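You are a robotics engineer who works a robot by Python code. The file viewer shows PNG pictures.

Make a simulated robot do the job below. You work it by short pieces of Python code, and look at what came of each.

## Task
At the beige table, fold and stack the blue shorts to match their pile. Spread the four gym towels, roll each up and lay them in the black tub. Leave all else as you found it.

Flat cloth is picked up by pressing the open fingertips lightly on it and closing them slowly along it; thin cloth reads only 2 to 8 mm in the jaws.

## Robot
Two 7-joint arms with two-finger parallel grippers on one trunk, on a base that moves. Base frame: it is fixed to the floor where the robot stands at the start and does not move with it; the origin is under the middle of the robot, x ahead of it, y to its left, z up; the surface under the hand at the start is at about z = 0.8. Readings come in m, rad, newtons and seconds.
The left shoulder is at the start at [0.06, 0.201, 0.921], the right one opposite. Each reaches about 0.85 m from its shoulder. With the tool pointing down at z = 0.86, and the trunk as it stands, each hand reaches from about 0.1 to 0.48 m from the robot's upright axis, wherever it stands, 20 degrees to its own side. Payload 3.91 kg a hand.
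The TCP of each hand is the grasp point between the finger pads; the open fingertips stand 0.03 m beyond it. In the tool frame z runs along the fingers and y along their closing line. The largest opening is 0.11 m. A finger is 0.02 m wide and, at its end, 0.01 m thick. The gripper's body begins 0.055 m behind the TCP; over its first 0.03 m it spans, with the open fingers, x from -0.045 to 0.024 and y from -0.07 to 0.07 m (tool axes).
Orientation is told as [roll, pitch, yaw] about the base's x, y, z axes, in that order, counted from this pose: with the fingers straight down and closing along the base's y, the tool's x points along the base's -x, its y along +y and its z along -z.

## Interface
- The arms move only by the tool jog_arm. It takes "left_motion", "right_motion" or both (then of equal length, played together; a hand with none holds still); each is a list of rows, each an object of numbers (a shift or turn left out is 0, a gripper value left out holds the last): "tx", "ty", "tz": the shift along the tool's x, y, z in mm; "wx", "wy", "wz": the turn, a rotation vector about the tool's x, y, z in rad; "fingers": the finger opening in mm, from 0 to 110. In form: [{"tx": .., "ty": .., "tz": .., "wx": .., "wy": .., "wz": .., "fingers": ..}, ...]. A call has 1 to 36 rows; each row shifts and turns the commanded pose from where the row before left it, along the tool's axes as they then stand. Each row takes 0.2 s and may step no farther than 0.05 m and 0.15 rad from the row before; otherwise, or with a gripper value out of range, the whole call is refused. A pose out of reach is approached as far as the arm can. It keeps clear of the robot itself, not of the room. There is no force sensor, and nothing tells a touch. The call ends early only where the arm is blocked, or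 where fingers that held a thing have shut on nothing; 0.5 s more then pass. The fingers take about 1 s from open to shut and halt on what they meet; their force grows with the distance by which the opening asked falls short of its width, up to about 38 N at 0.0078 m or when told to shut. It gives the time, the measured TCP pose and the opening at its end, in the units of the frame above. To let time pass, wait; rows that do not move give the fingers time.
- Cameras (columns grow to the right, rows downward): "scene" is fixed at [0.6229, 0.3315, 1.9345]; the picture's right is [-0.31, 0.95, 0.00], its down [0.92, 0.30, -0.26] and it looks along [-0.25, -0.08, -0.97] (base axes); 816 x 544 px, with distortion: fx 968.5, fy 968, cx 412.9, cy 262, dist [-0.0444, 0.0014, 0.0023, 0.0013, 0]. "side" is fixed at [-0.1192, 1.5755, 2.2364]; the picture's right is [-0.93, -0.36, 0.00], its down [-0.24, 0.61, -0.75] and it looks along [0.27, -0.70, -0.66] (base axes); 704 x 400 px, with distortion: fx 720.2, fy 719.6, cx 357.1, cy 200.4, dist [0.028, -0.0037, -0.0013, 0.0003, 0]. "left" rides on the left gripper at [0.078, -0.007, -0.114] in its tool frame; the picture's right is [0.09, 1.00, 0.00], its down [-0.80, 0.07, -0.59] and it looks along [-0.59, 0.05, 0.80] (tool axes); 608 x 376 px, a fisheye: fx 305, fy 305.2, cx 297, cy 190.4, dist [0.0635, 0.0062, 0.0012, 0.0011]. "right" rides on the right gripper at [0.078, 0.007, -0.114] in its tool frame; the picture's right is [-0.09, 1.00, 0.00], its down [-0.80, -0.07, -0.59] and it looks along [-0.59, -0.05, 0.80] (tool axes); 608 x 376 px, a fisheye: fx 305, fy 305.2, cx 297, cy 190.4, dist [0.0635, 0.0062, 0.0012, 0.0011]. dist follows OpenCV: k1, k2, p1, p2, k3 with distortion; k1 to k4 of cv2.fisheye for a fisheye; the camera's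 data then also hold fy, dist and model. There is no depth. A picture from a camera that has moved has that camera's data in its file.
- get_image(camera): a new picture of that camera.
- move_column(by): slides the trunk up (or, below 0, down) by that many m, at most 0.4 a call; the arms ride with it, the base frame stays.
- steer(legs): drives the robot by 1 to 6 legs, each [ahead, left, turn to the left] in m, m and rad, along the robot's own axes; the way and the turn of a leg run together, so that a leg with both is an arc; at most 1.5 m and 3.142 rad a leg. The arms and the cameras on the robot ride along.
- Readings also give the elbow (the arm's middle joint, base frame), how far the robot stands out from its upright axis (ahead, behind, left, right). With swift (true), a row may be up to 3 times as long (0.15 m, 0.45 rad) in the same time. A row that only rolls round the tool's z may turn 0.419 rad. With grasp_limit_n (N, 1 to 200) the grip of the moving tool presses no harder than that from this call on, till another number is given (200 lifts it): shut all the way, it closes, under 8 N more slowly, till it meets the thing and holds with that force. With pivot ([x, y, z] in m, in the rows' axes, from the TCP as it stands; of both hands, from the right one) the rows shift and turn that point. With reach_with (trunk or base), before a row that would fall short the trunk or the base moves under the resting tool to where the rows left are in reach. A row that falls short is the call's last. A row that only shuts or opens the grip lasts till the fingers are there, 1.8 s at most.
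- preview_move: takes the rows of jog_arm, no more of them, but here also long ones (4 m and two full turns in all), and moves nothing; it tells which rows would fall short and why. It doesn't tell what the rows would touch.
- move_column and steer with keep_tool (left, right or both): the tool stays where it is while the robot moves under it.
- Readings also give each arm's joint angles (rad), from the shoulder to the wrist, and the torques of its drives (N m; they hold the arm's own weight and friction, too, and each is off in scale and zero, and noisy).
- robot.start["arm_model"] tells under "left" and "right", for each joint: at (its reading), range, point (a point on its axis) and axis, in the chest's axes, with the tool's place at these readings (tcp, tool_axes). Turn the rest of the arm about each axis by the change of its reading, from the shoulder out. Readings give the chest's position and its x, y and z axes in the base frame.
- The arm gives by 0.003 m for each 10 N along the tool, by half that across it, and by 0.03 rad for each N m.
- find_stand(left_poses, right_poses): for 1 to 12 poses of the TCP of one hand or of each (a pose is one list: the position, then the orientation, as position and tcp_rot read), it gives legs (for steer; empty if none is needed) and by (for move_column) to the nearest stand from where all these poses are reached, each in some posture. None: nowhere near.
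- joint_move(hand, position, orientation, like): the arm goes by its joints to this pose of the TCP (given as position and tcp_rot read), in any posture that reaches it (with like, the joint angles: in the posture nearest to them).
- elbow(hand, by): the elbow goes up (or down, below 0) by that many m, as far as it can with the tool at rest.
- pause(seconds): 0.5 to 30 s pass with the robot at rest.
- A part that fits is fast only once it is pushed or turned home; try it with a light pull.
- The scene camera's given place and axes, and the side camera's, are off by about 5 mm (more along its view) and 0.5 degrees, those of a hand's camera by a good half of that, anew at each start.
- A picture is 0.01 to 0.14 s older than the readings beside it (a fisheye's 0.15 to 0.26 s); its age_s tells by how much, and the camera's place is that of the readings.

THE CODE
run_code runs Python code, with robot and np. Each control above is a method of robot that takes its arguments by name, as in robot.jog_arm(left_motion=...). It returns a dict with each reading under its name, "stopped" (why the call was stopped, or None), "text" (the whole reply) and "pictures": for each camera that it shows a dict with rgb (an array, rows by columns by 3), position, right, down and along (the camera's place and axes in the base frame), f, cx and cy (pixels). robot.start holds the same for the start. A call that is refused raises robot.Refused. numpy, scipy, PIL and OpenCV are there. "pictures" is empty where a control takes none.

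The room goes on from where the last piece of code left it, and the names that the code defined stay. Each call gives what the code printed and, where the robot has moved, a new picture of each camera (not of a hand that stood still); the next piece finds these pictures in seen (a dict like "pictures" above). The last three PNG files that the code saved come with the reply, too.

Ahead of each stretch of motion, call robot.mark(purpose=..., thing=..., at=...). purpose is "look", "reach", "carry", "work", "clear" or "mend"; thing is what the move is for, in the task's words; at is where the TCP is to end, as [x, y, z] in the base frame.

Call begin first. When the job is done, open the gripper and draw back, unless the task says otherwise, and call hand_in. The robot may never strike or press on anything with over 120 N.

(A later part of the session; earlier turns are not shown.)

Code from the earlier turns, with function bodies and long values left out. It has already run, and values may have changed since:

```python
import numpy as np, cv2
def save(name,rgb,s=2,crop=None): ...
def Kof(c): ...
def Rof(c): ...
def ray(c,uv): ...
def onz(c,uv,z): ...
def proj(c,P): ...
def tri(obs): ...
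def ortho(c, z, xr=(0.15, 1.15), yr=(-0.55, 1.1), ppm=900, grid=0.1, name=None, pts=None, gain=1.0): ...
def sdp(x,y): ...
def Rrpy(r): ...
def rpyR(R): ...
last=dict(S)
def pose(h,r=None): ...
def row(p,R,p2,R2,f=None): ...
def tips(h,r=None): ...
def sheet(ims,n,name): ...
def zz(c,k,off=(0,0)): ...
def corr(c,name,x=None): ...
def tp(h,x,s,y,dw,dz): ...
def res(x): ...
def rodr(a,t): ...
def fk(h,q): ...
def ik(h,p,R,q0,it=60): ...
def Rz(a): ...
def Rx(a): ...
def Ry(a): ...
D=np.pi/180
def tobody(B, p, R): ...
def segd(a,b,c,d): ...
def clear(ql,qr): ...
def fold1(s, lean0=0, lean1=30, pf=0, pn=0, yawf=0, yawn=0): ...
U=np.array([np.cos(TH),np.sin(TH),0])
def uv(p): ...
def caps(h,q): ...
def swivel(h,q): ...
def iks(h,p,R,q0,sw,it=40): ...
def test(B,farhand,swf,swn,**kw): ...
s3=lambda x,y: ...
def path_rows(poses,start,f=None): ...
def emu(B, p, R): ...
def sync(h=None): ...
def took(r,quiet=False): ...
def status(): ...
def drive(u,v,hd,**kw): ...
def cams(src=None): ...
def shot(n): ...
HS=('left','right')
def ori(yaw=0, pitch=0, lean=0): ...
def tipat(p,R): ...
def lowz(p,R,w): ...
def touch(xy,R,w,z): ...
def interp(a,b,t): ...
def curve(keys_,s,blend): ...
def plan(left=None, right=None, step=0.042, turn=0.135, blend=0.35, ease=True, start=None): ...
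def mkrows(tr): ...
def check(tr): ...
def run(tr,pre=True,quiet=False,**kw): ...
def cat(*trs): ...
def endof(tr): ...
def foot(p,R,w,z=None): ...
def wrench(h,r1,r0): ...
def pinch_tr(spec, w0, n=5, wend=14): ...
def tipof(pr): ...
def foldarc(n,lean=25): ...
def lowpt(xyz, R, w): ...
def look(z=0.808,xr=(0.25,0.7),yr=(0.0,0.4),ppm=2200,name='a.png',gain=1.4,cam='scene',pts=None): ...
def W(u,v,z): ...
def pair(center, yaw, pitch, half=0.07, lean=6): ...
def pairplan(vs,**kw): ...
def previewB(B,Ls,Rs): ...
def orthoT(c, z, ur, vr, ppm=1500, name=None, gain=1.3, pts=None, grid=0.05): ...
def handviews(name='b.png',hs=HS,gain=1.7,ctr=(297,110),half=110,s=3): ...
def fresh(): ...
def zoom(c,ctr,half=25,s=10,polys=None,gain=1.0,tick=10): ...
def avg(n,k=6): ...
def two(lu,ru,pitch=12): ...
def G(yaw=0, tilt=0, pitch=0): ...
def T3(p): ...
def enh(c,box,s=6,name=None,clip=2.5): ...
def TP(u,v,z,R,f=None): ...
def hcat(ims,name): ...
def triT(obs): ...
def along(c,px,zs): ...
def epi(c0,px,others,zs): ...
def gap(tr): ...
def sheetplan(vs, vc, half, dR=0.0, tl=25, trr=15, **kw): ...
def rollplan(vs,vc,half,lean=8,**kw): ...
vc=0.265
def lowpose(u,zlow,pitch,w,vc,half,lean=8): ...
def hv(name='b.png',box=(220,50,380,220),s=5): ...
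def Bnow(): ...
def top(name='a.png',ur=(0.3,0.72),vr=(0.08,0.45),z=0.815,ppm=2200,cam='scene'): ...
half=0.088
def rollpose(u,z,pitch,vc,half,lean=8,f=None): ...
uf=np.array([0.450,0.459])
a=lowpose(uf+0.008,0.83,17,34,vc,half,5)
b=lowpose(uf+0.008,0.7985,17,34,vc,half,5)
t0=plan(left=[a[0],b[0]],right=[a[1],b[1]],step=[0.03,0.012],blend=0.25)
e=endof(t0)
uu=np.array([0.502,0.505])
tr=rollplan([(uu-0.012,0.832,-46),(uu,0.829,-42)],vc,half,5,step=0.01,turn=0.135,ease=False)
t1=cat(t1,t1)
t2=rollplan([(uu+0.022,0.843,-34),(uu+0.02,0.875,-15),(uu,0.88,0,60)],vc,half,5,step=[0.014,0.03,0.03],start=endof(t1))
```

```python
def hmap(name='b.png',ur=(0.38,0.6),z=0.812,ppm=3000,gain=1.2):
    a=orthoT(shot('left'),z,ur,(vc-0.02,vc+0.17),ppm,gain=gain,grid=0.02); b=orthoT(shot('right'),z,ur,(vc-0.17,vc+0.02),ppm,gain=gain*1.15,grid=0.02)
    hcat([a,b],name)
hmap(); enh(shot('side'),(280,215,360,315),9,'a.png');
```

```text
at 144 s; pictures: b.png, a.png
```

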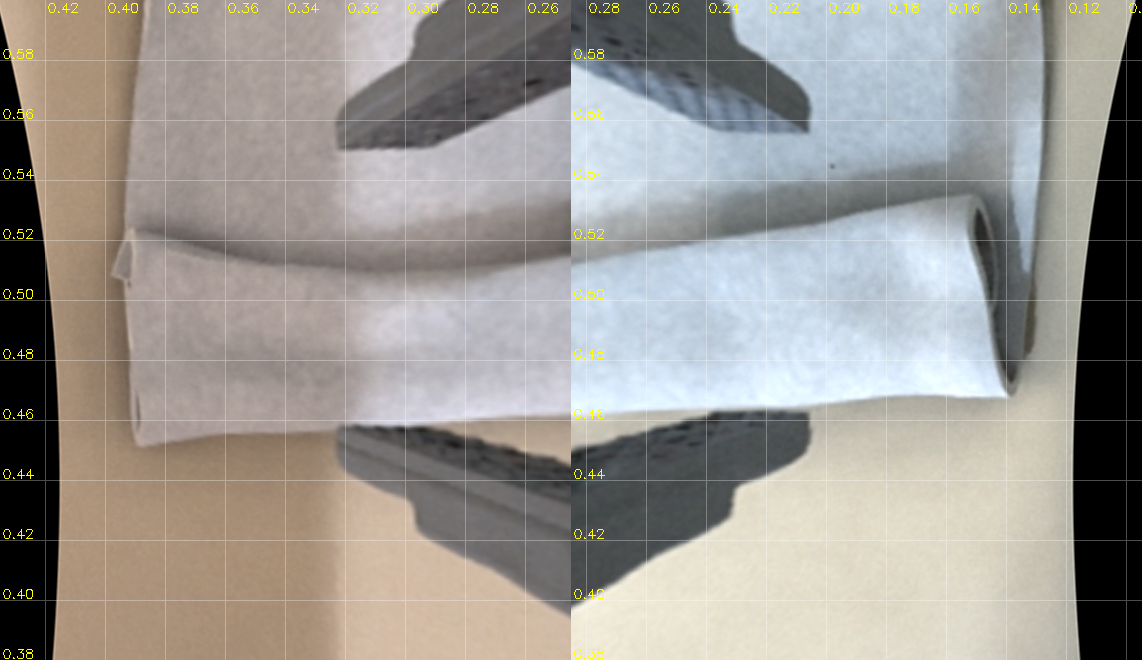

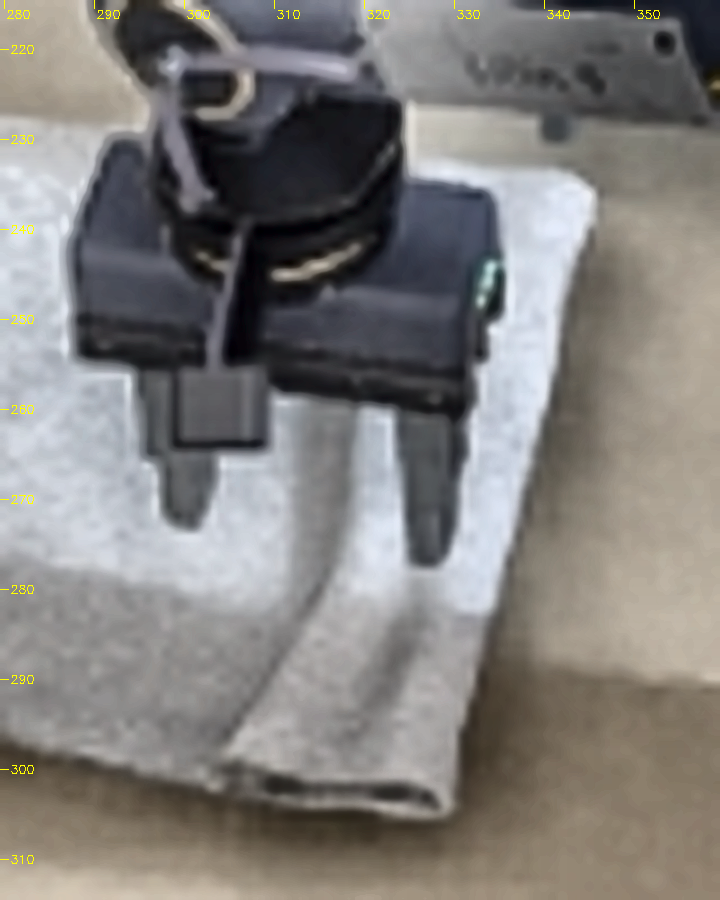

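```python
half=0.094; ub=np.array([0.514,0.531])
a=lowpose(ub-0.007,0.835,-8,28,vc,half,5); b=lowpose(ub-0.007,0.8048,-8,28,vc,half,5)
t0=plan(left=[a[0],b[0]],right=[a[1],b[1]],step=[0.03,0.012],blend=0.25); e=endof(t0)
t1={h:[(e[h][0]-U*du-[0,0,dz],e[h][1],w) for du,dz,w in ((0.002,0.0,22),(0.005,0.0005,16),(0.008,0.0005,0),(0.009,0,0),(0.009,0,0))] for h in HS}
t2=rollplan([(ub-0.025,0.835,0)],vc,half,5,step=0.012,start=endof(t1),ease=False)
robot.mark(purpose='mend',thing='white gym towel',at=list(map(float,t2['left'][-1][0])))
r=run(cat(t0,t1,t2)); hv(box=(200,10,400,200),s=4); top();
```

```text
t=147.4 base [0.0091, 0.2006, 0.161] chest z 0.9209
  left [0.4261 0.4337 0.8647] err mm [-0.3  0.  -0.2] rot err [-0.004  0.002 -0.004] grip 0.0048 elbow [0.155, 0.496, 1.225] tq [-5.28, -14.21, 1.94, -5.53, 0.07, 0.01, 0.0]
  right [0.473  0.2449 0.8646] err mm [-0.4 -0.6 -0.3] rot err [0.002 0.    0.   ] grip 0.0043 elbow [0.303, -0.006, 1.189] tq [-5.07, -12.08, 5.56, -4.78, 0.07, -0.01, 0.03]
at 147 s; pictures: scene, right, left, side, b.png, a.png
```

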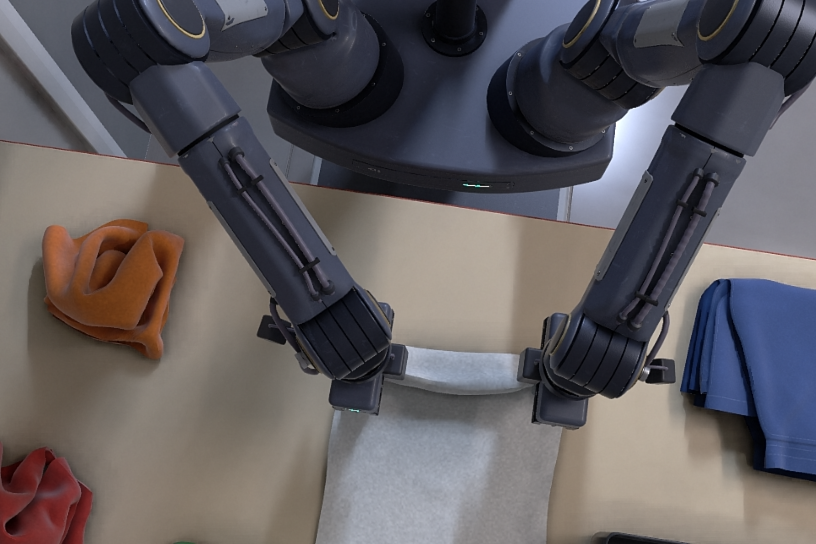

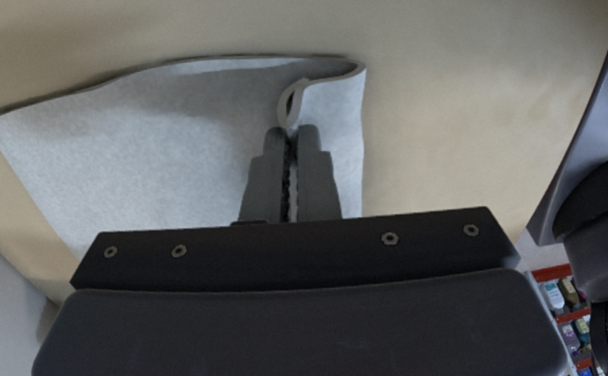

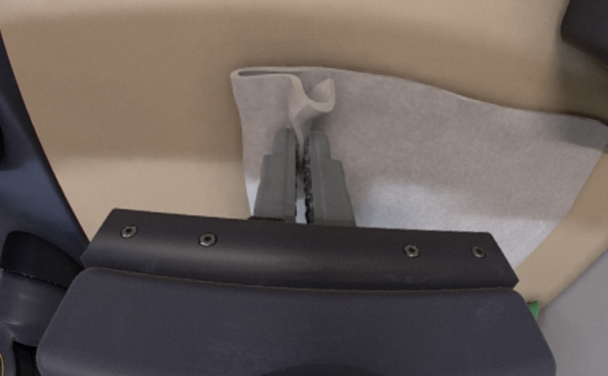

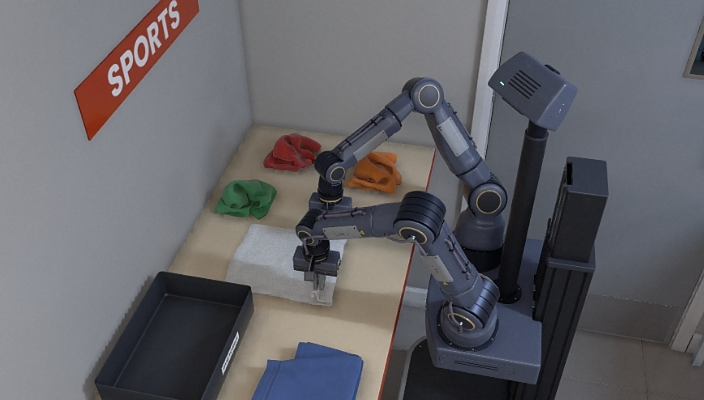

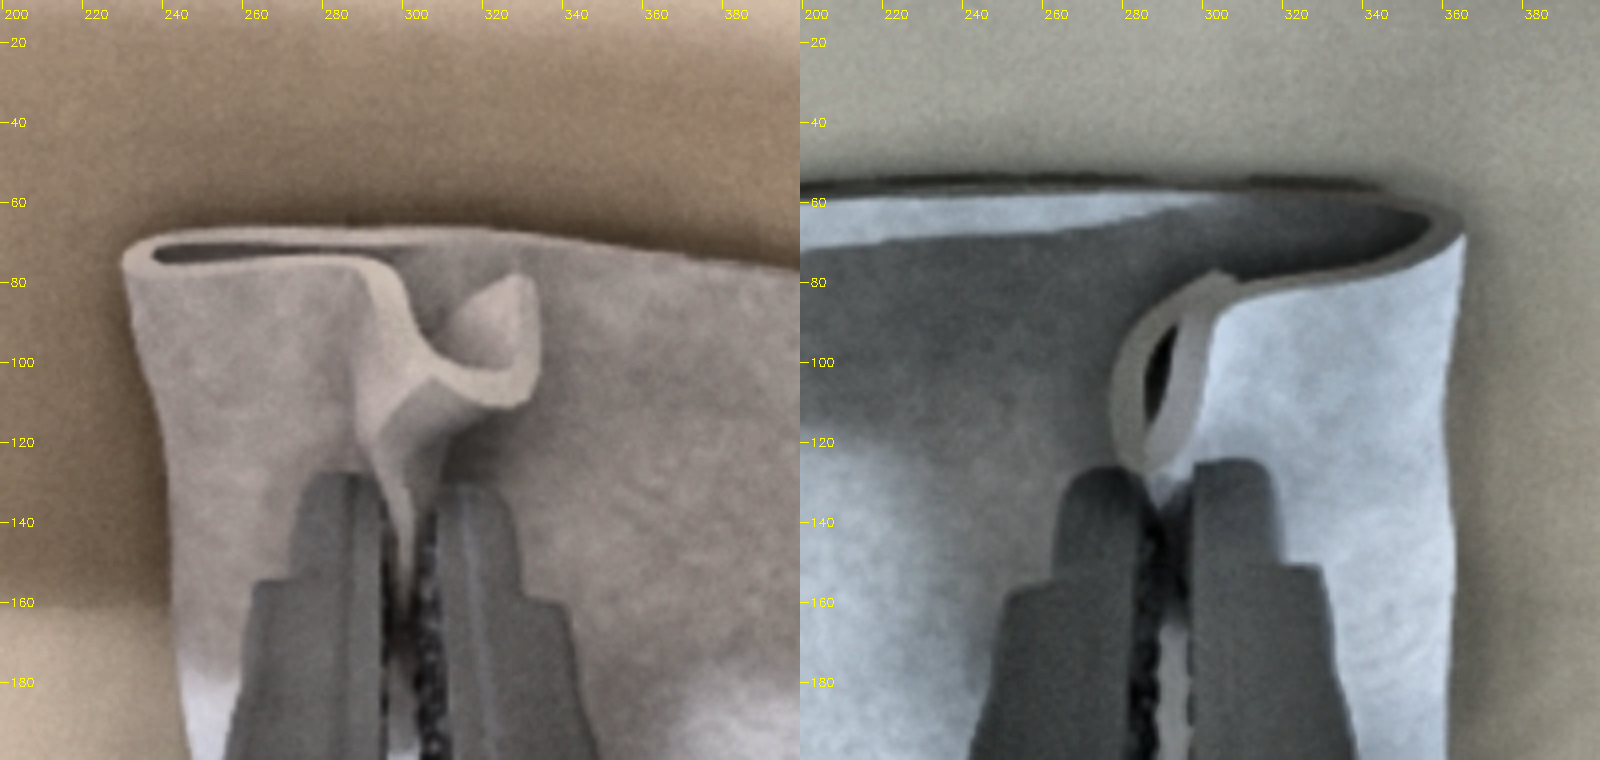

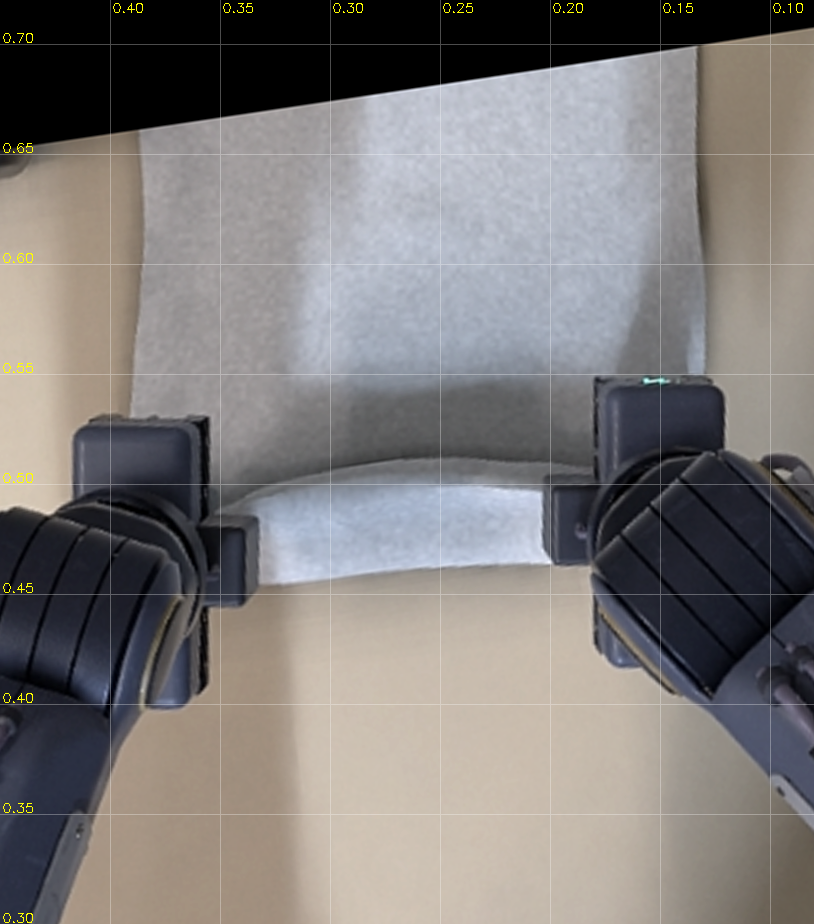

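```python
half=0.096
tr=rollplan([((0.43,0.436),0.845,0),((0.385,0.39),0.822,0),((0.392,0.397),0.822,-30),((0.408,0.413),0.8175,-55)],vc,half,5,step=[0.03,0.025,0.012,0.012],turn=0.135,blend=0.25)
robot.mark(purpose='work',thing='white gym towel',at=list(map(float,tr['left'][-1][0])))
r=run(tr); hv(box=(200,10,400,200),s=4); top(); print(last['left_joint angles'])
```

```text
t=150.4 base [0.0091, 0.2006, 0.161] chest z 0.9213
  left [0.3704 0.4268 0.835 ] err mm [0.1 0.  0.4] rot err [-0.002 -0.     0.   ] grip 0.0046 elbow [0.281, 0.486, 1.14] tq [-7.69, -21.34, 1.48, -3.83, 0.21, 0.74, 0.0]
  right [0.4059 0.2322 0.8341] err mm [-0.2 -0.6 -0.5] rot err [ 0.002 -0.004 -0.002] grip 0.0041 elbow [0.39, 0.026, 1.091] tq [-6.78, -15.46, 5.78, -2.93, 0.85, 0.85, 0.12]
[-0.155, 0.867, -0.164, 1.388, -0.003, 1.854, -1.363]
at 150 s; pictures: scene, right, left, side, b.png, a.png
```

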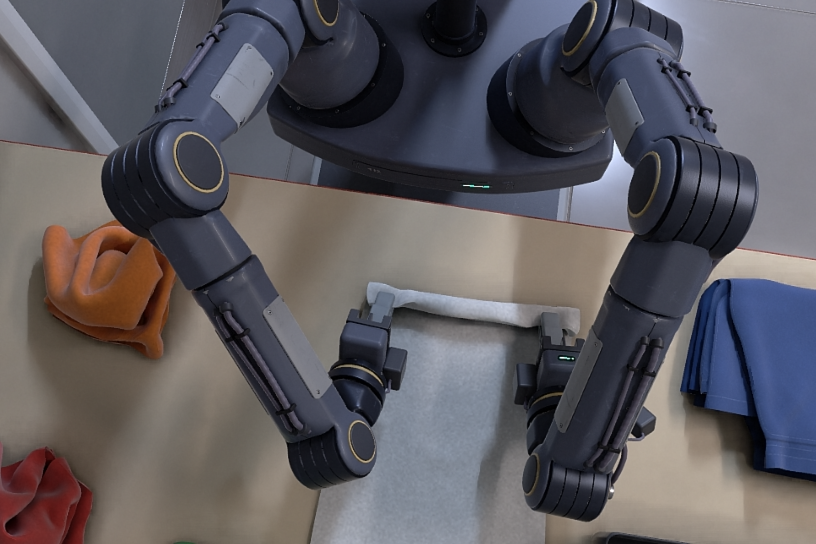

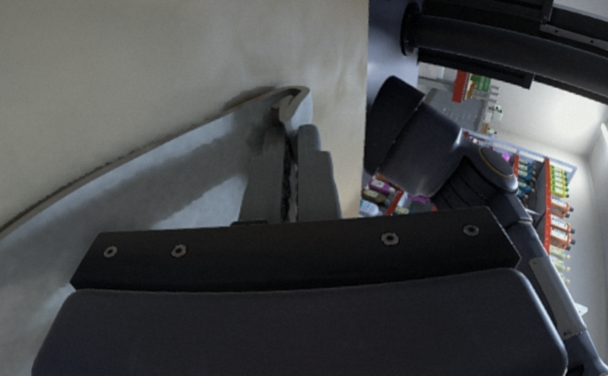

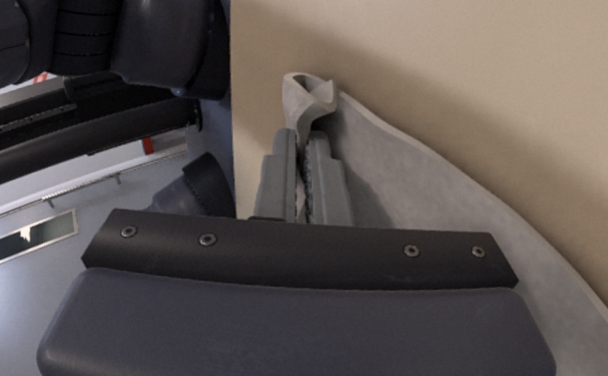

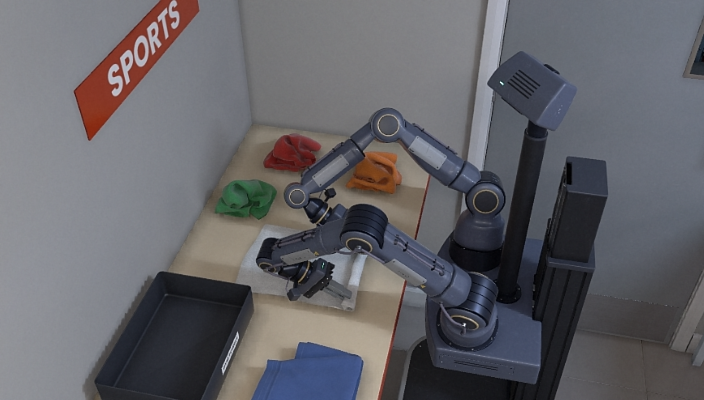

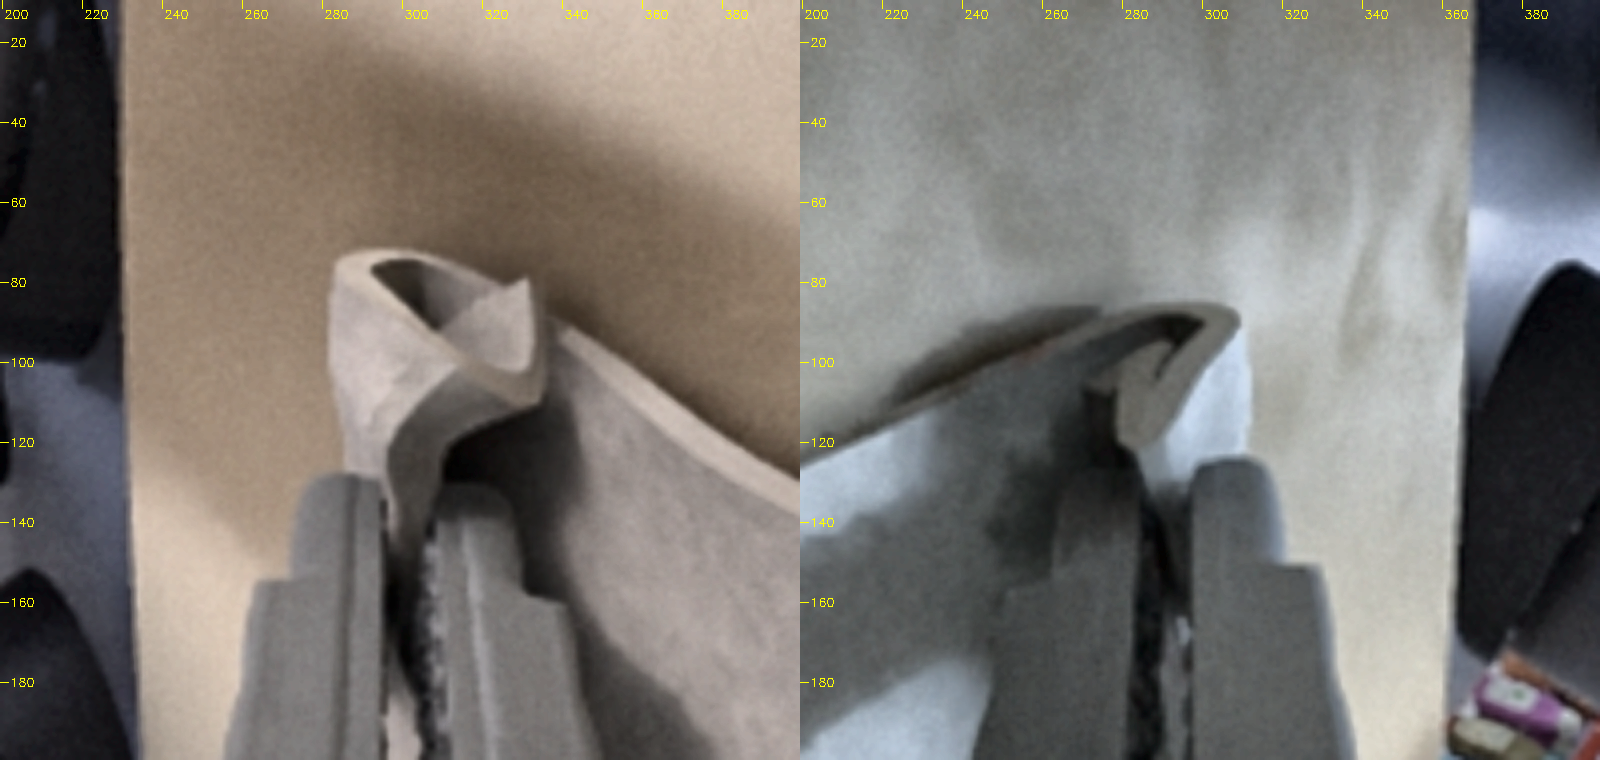

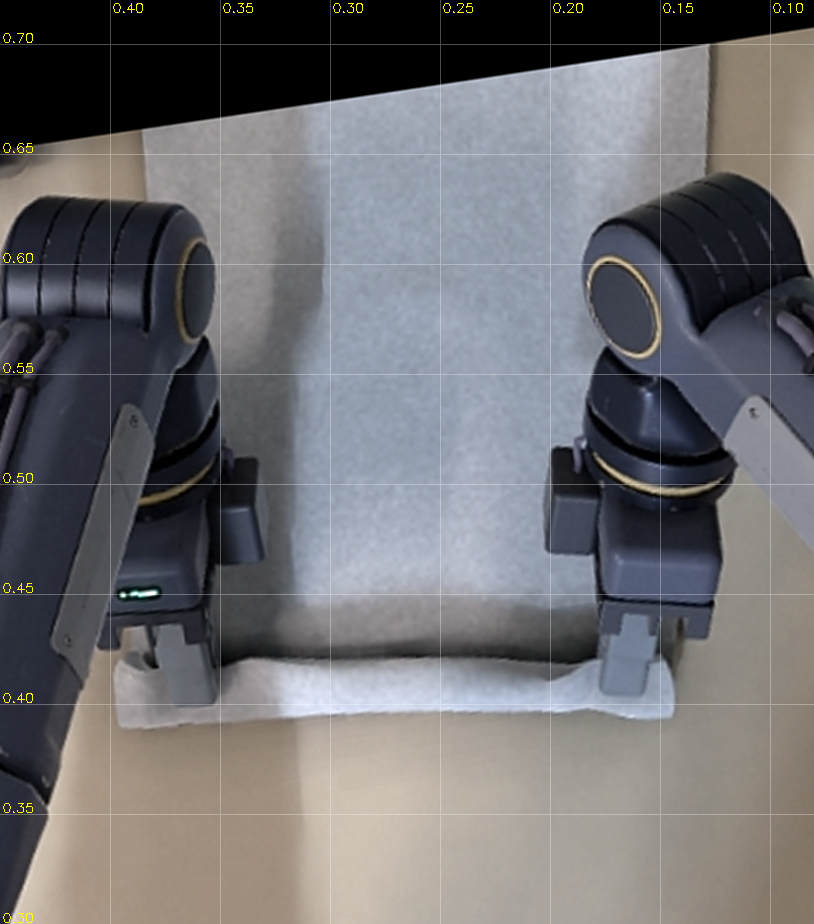

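```python
uu=np.array([0.408,0.413])
t1=rollplan([(uu+0.001,0.8205,-55,16)],vc,half,5); t1=cat(t1,t1)
t2=rollplan([(uu+0.022,0.826,-52),(uu+0.025,0.852,-28),(uu-0.003,0.852,10,30)],vc,half,5,step=[0.014,0.03,0.03],start=endof(t1))
robot.mark(purpose='work',thing='white gym towel',at=list(map(float,t2['left'][-1][0])))
r=run(cat(t1,t2)); hv('c.png',box=(200,10,400,200),s=4); hmap(ur=(0.34,0.5))
```

```text
t=153.5 base [0.0091, 0.2006, 0.161] chest z 0.9213
  left [0.3381 0.422  0.8815] err mm [0.1 0.3 0.1] rot err [-0.003  0.002 -0.002] grip 0.0295 elbow [0.043, 0.517, 1.242] tq [-3.62, -7.09, 2.43, -5.76, 0.13, -0.05, 0.04]
  right [0.3743 0.2279 0.8813] err mm [ 0.5  0.2 -0.1] rot err [-0.002  0.002 -0.001] grip 0.0301 elbow [0.22, -0.041, 1.233] tq [-2.67, -8.36, 4.21, -4.25, -0.03, -0.17, 0.04]
at 153 s; pictures: scene, right, left, side, c.png, b.png
```

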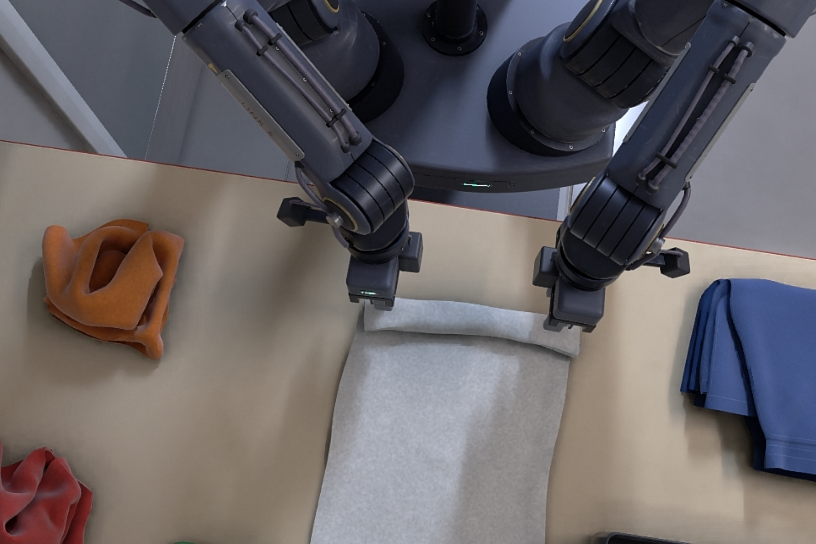

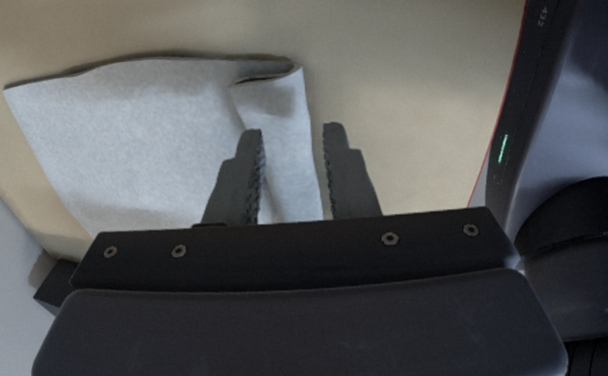

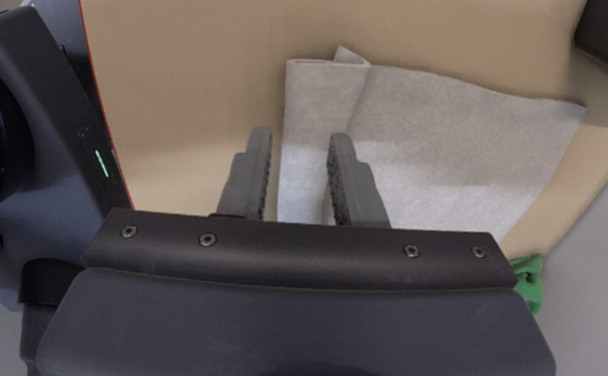

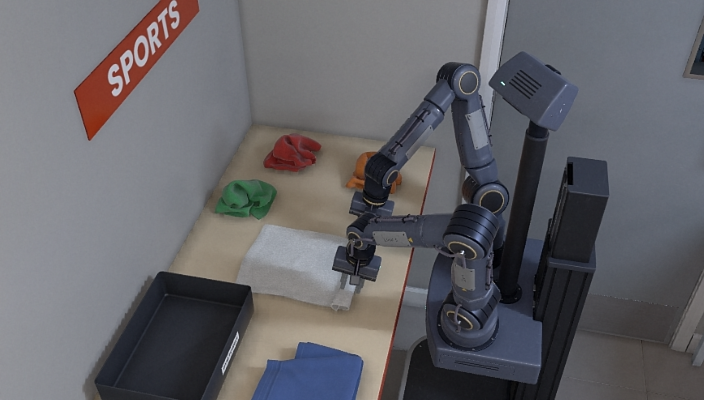

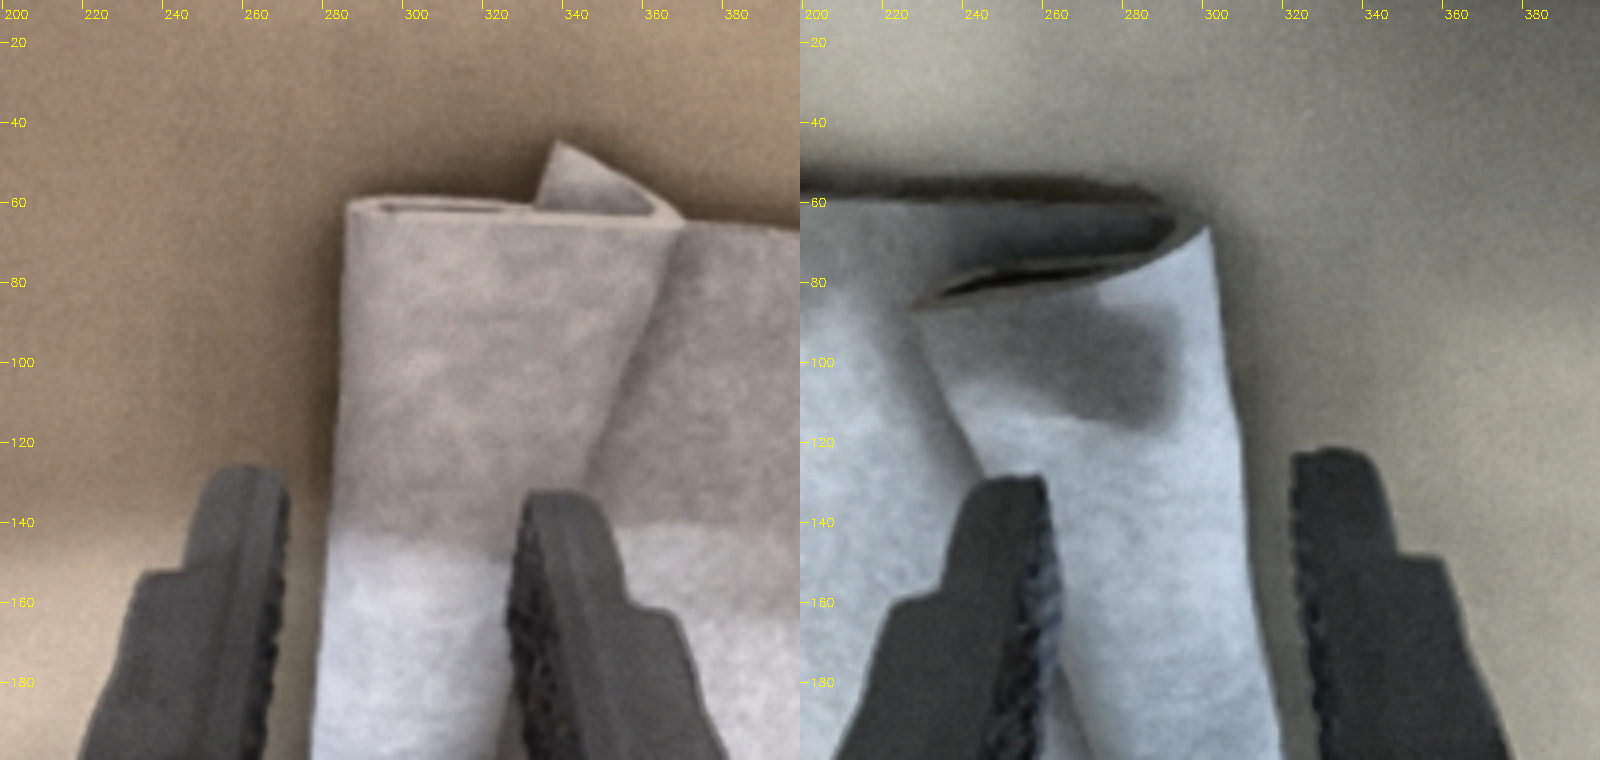

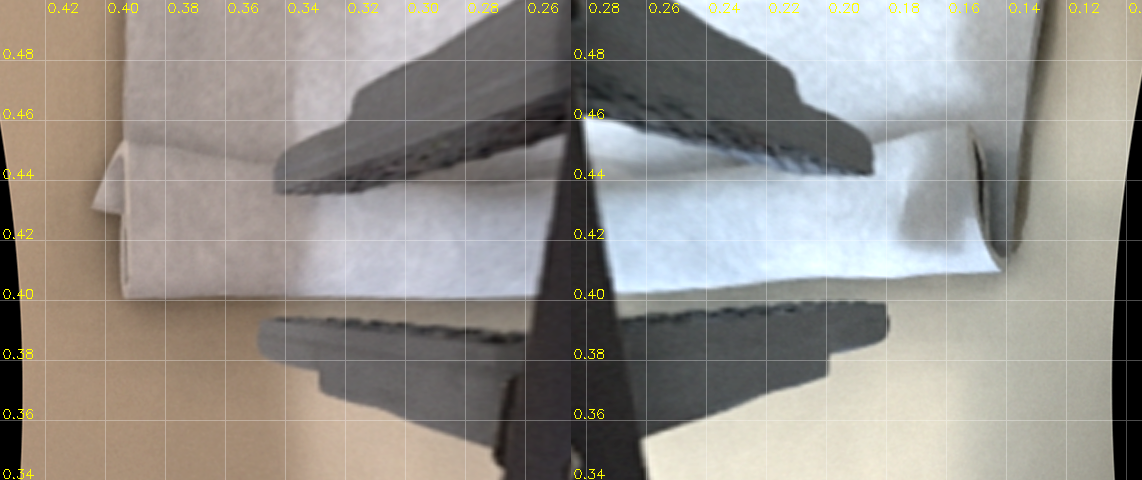

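```python
w=72; half=0.096
def fpose(ufar,zlow,pitch,w,**kw): return lowpose(np.array(ufar)-w/2000*np.cos(pitch*D),zlow,pitch,w,vc,half,5)
K_=[fpose((0.462,0.468),0.835,0,w),fpose((0.460,0.466),0.8055,0,w),fpose((0.423,0.428),0.8055,0,w),fpose((0.43,0.435),0.842,6,w)]
tr=plan(left=[k[0] for k in K_],right=[k[1] for k in K_],step=[0.02,0.014,0.01,0.02],blend=0.15)
robot.mark(purpose='work',thing='white gym towel',at=list(map(float,tr['left'][-1][0])))
r=run(tr); hv('c.png',box=(200,10,400,200),s=4); hmap(ur=(0.34,0.5))
```

```text
t=156.2 base [0.0091, 0.2006, 0.161] chest z 0.9213
  left [0.3292 0.4203 0.8776] err mm [-0.2 -0.   0.5] rot err [ 0.002  0.002 -0.001] grip 0.0715 elbow [0.05, 0.516, 1.242] tq [-2.54, -7.34, 1.92, -5.35, 0.04, -0.06, -0.04]
  right [0.3655 0.2261 0.8773] err mm [ 0.3 -0.2  0.2] rot err [ 0.    -0.001 -0.   ] grip 0.072 elbow [0.224, -0.041, 1.231] tq [-3.68, -7.2, 4.27, -4.56, 0.08, -0.03, 0.13]
at 156 s; pictures: scene, right, left, side, c.png, b.png
```

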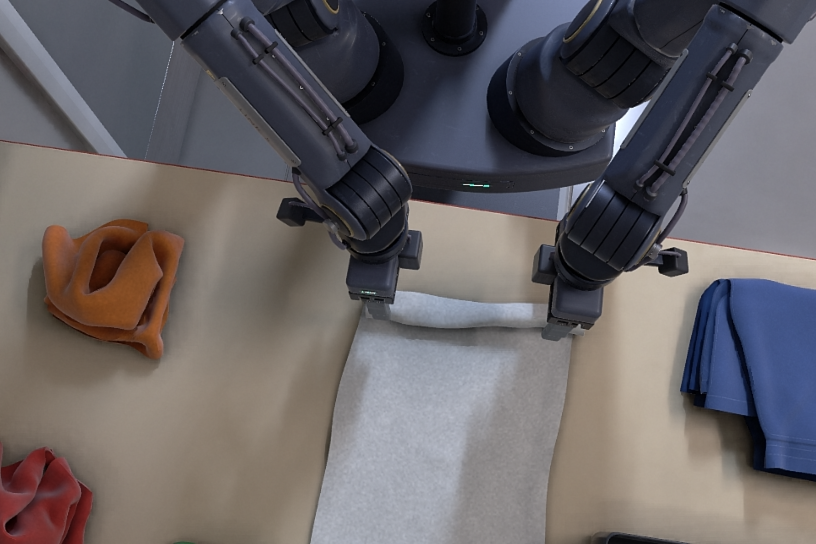

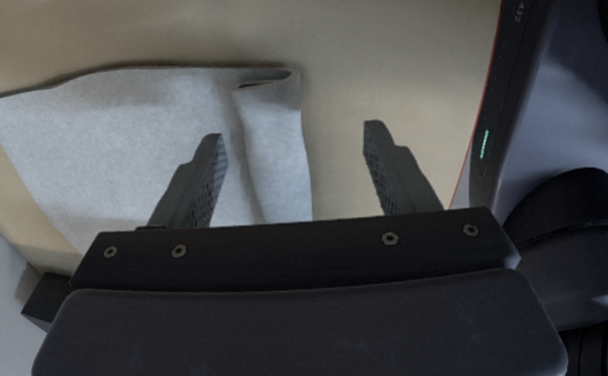

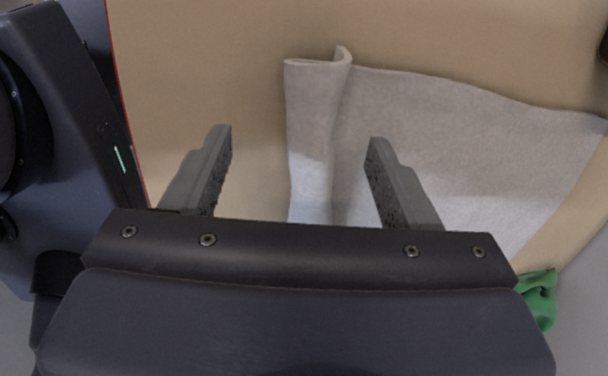

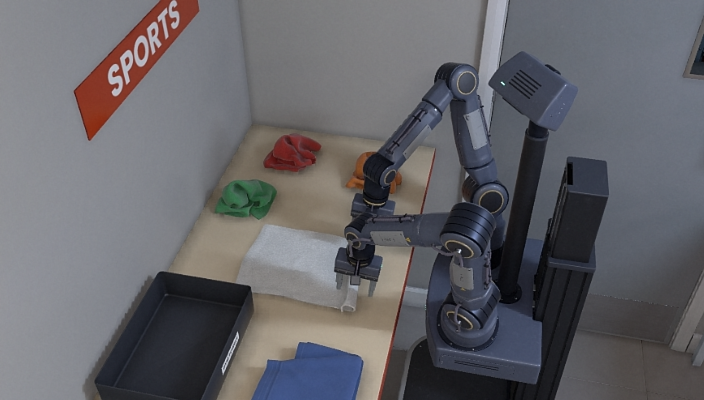

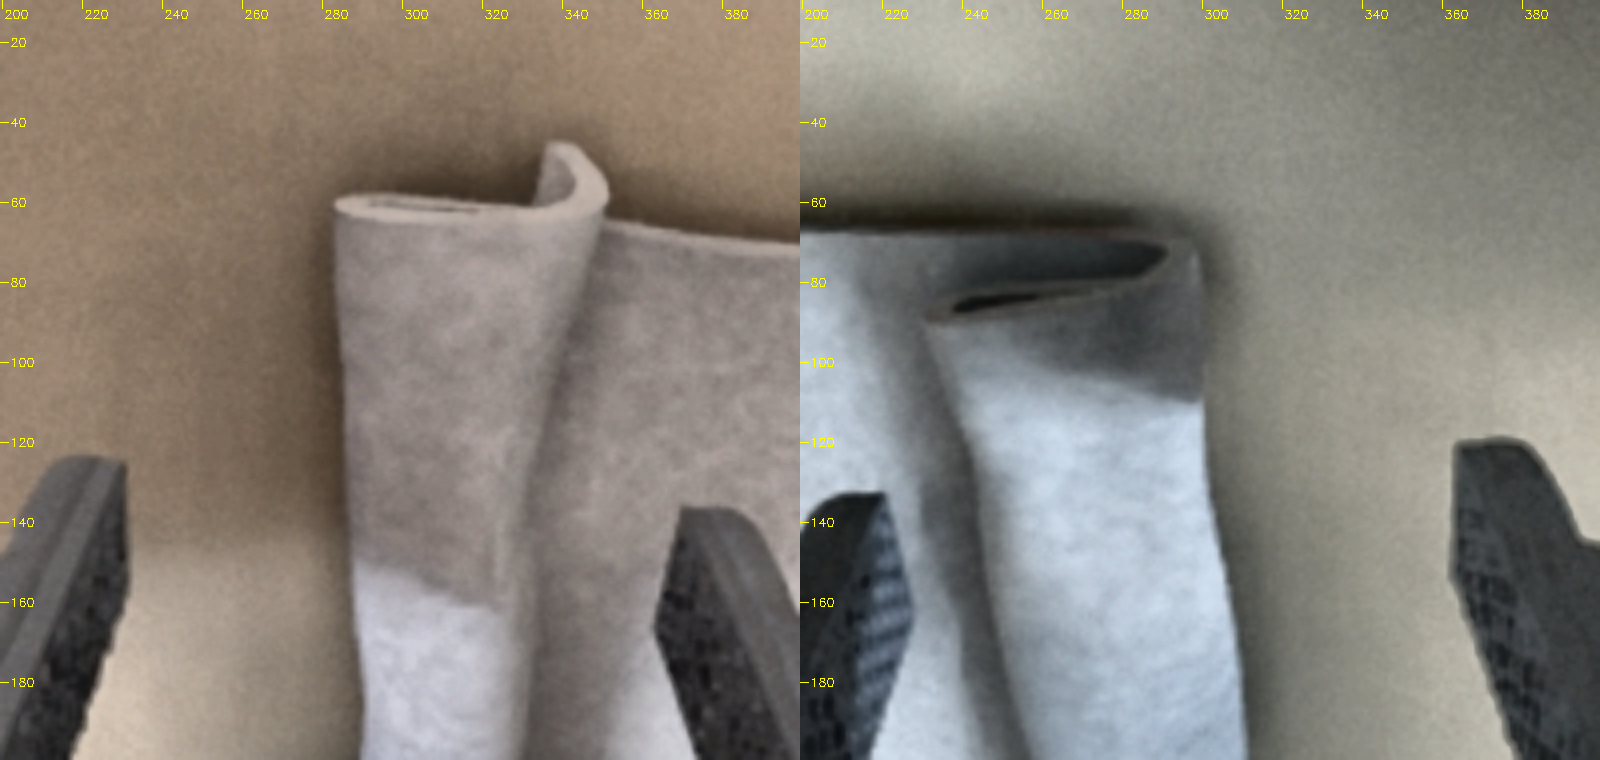

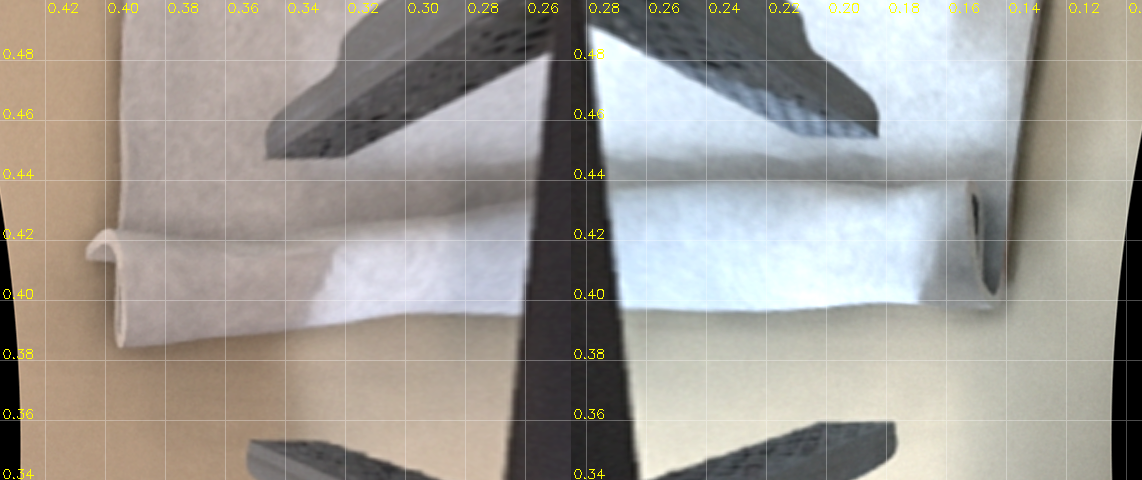

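```python
status()
print(vc,half)
for h in HS: print(h,last[h+'_joints'] if h+'_joints' in last else [k for k in last if h in k])
c=top('a.png',ur=(0.28,0.8),vr=(-0.33,0.8),ppm=1100)
hcat([shot('left')['rgb'],shot('right')['rgb']],'b.png')
s=shot('side'); enh(s,(200,60,600,330),3,'c.png',clip=1.2)
```

```text
t=156.2 base [0.0091, 0.2006, 0.161] chest z 0.9213
  left [0.3292 0.4203 0.8776] err mm [-0.2 -0.   0.5] rot err [ 0.002  0.002 -0.001] grip 0.0715 elbow [0.05, 0.516, 1.242] tq [-2.54, -7.34, 1.92, -5.35, 0.04, -0.06, -0.04]
  right [0.3655 0.2261 0.8773] err mm [ 0.3 -0.2  0.2] rot err [ 0.    -0.001 -0.   ] grip 0.072 elbow [0.224, -0.041, 1.231] tq [-3.68, -7.2, 4.27, -4.56, 0.08, -0.03, 0.13]
0.265 0.096
left ['left_position', 'left_tcp_rot', 'left_grip_width', 'left_joint angles', 'left_joint torques', 'left_elbow', 'trunk travel left (down, up)', "left joints allow a turn about the tool's z of"]
right ['right_position', 'right_tcp_rot', 'right_grip_width', 'right_joint angles', 'right_joint torques', 'right_elbow', "right joints allow a turn about the tool's z of"]
at 156 s; pictures: a.png, b.png, c.png
```

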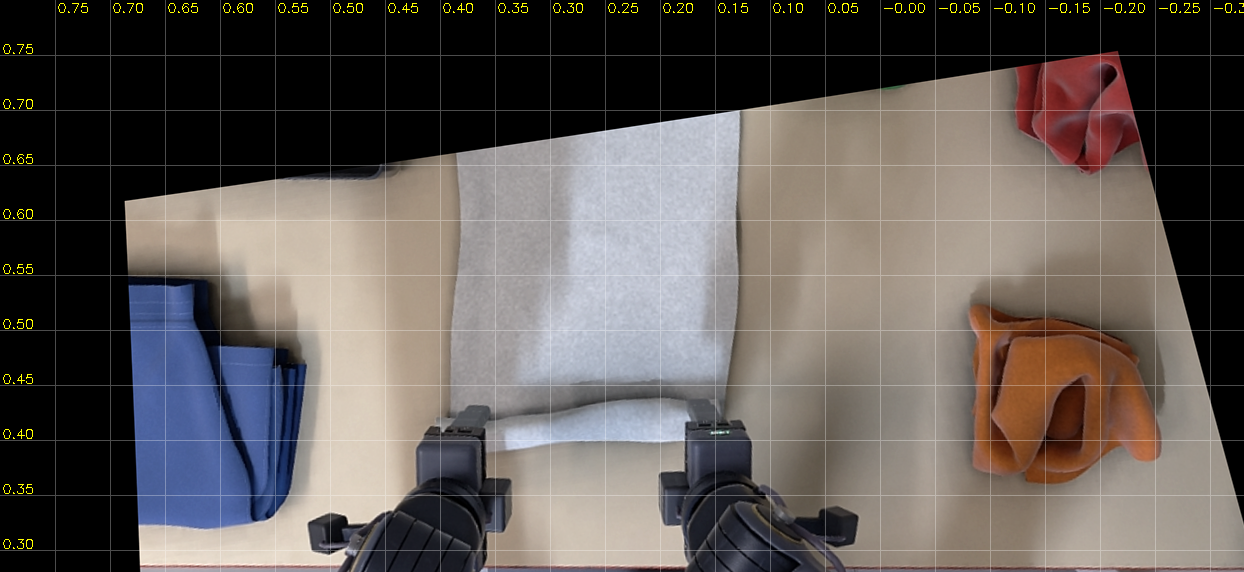

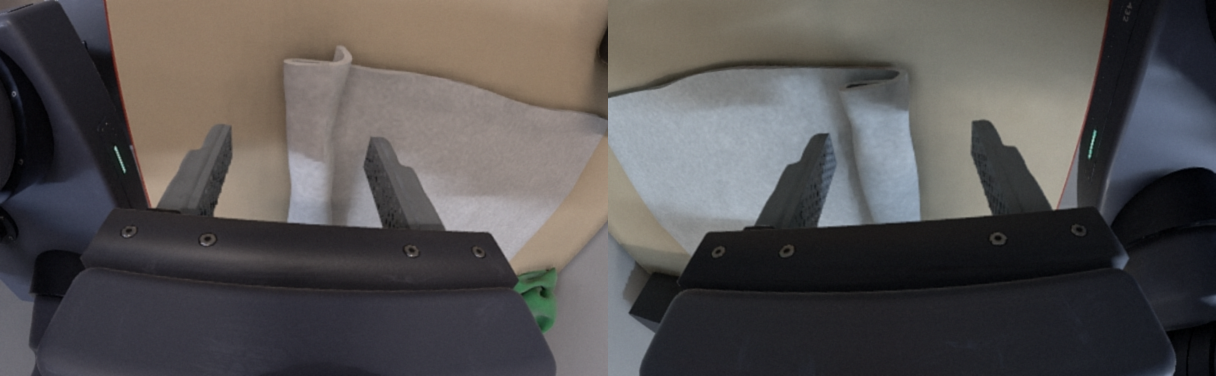

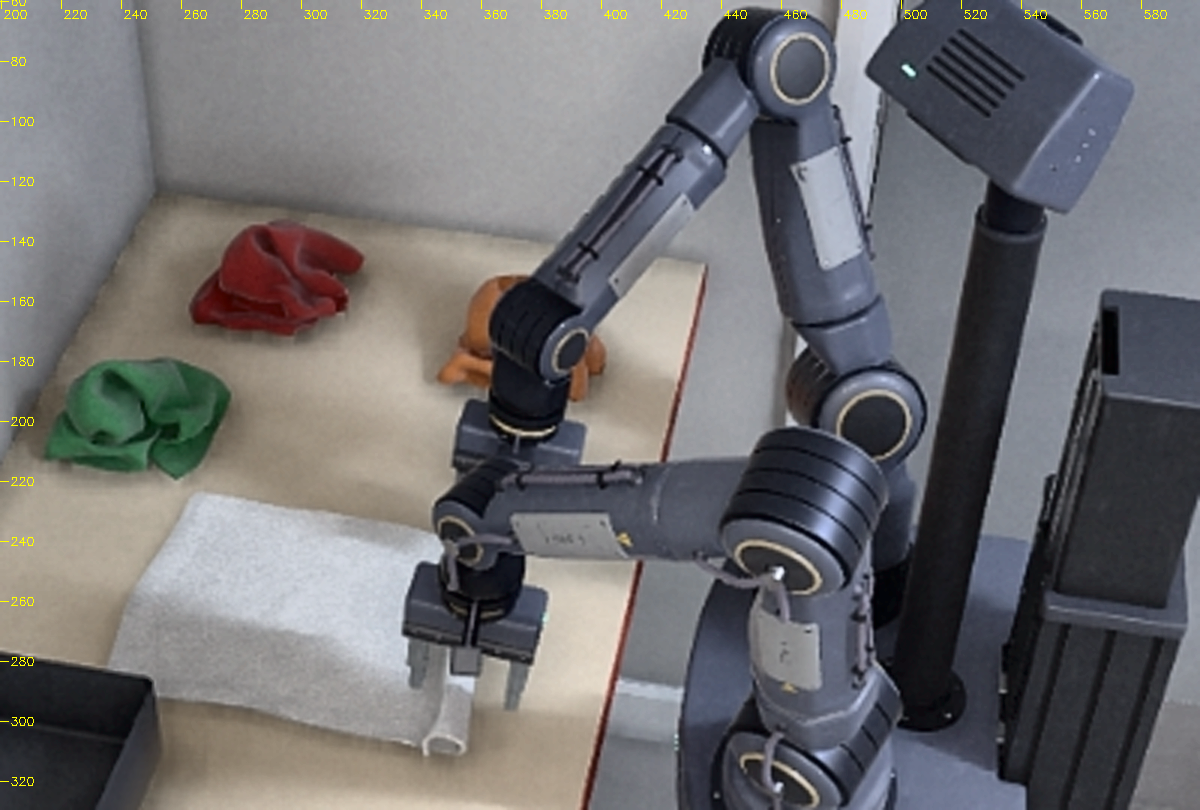

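```python
B0=Bnow()
for dz in (0,0.1,0.2):
  for du in (0,0.04):
    B=(B0[0]+U[0]*du,B0[1]+U[1]*du,B0[2],B0[3]+dz)
    line=[]
    for u in (0.42,0.46,0.5,0.54,0.58,0.62):
        best=None
        for pt in (-65,-60,-55,-50,-45,-40,-35,-30,-20,-10,0):
            P=rollpose(u,0.82,pt,0.265,0.096,5); ok=True
            for h,x in zip(HS,P):
                p,R=tobody(B,x[0],x[1]); q0=np.array(last[h+'_joint angles'])
                q,e=ik(h,p,R,q0,100)
                ok&=e<1e-3
            if ok: best=pt;break
        line.append(best)
    print(dz,du,line)
```

```text
0 0 [-60, -50, -45, -35, -30, -20]
0 0.04 [-65, -60, -50, -45, -35, -30]
0.1 0 [-65, -60, -50, -45, -35, -20]
0.1 0.04 [-65, -65, -60, -50, -45, -35]
0.2 0 [-65, -60, -55, -45, -35, -20]
0.2 0.04 [-65, -65, -60, -55, -45, -35]
at 156 s; pictures: none, as the robot has not moved
```

```python
def vias(L): return dict(left=[p[0] for p in L],right=[p[1] for p in L])
def two(fn,*a):
    # fn(i,hand) -> pose ; returns (left,right)
    return tuple(fn(i,h,*a) for i,h in enumerate(HS))
def RH(h,pitch,lean=5): return G(-90 if h=='left' else 90,lean,pitch)
def VH(h,out=0.0): return vc+(half+out)*(1 if h=='left' else -1)
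def tp2(u,z,pitch,f=None,out=0.0,lean=5):
    u=np.broadcast_to(u,(2,)); z=np.broadcast_to(z,(2,)); f=[None,None] if f is None else np.broadcast_to(f,(2,))
    return tuple(TP(u[i],VH(h,out),z[i],RH(h,pitch,lean),None if f[i] is None else float(f[i])) for i,h in enumerate(HS))
def low2(u,zlow,pitch,w,out=0.0,lean=5):
    w=np.broadcast_to(w,(2,)); res=[]
    for i,(p,R,_) in enumerate(tp2(u,0.8,pitch,None,out,lean)):
        p=p.copy(); p[2]+=zlow-lowz(p,R,w[i]); res.append((p,R,float(w[i])))
    return tuple(res)
def rows2(L): return {h:[p[i] for p in L] for i,h in enumerate(HS)}
def pinch_rear(rear,g,p0,th,back=7,zlow=0.7985):
    rear=np.array(rear); g=np.array(g,float); c=np.cos(p0*D)
    w0=(g+back)/c; uc=rear+(g-back)/2000
    t1=plan(**vias([low2(uc,0.828,p0,w0),low2(uc,zlow,p0,w0)]),step=[0.04,0.02])
    uend=rear+(g-2-th/2)/1000; L=[]
    for k in (1/3,2/3,1):
        w=w0+(max(14,th+4)-w0)*k; s=(w0-w)/(w0-th)
        L.append(low2(uc+(uend-uc)*s,zlow,p0,w))
    e=low2(uend,zlow,p0,th); e=tuple((p,R,0.0) for p,R,_ in e)
    return t1,rows2(L+[e,e,e]),uend
rear=np.array([0.388,0.399]); front=np.array([0.419,0.439])
t1,t2,ut=pinch_rear(rear,[18,22],17,6.4)
robot.mark(purpose='work',thing='white gym towel',at=list(t2['left'][-1][0]))
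run(cat(t1,t2)); print(ut,front-ut)
hv('b.png',(220,40,400,220),4); top('a.png',ur=(0.33,0.6))
```

```text
t=158.3 base [0.009, 0.2006, 0.161] chest z 0.9215
  left [0.3291 0.42   0.8346] err mm [-1.3 -0.5  3.7] rot err [-0.007 -0.003 -0.003] grip 0.0063 elbow [0.055, 0.515, 1.242] tq [-0.78, -3.65, 0.44, -3.6, -0.17, 0.14, 0.02]
  right [0.3737 0.2285 0.835 ] err mm [-2.3  0.5  4.1] rot err [ 0.003 -0.004  0.   ] grip 0.0069 elbow [0.229, -0.021, 1.232] tq [-0.7, -4.72, 0.23, -2.32, -0.38, 0.43, 0.08]
[0.4008 0.4158] [0.0182 0.0232]
at 158 s; pictures: scene, right, left, side, b.png, a.png
```

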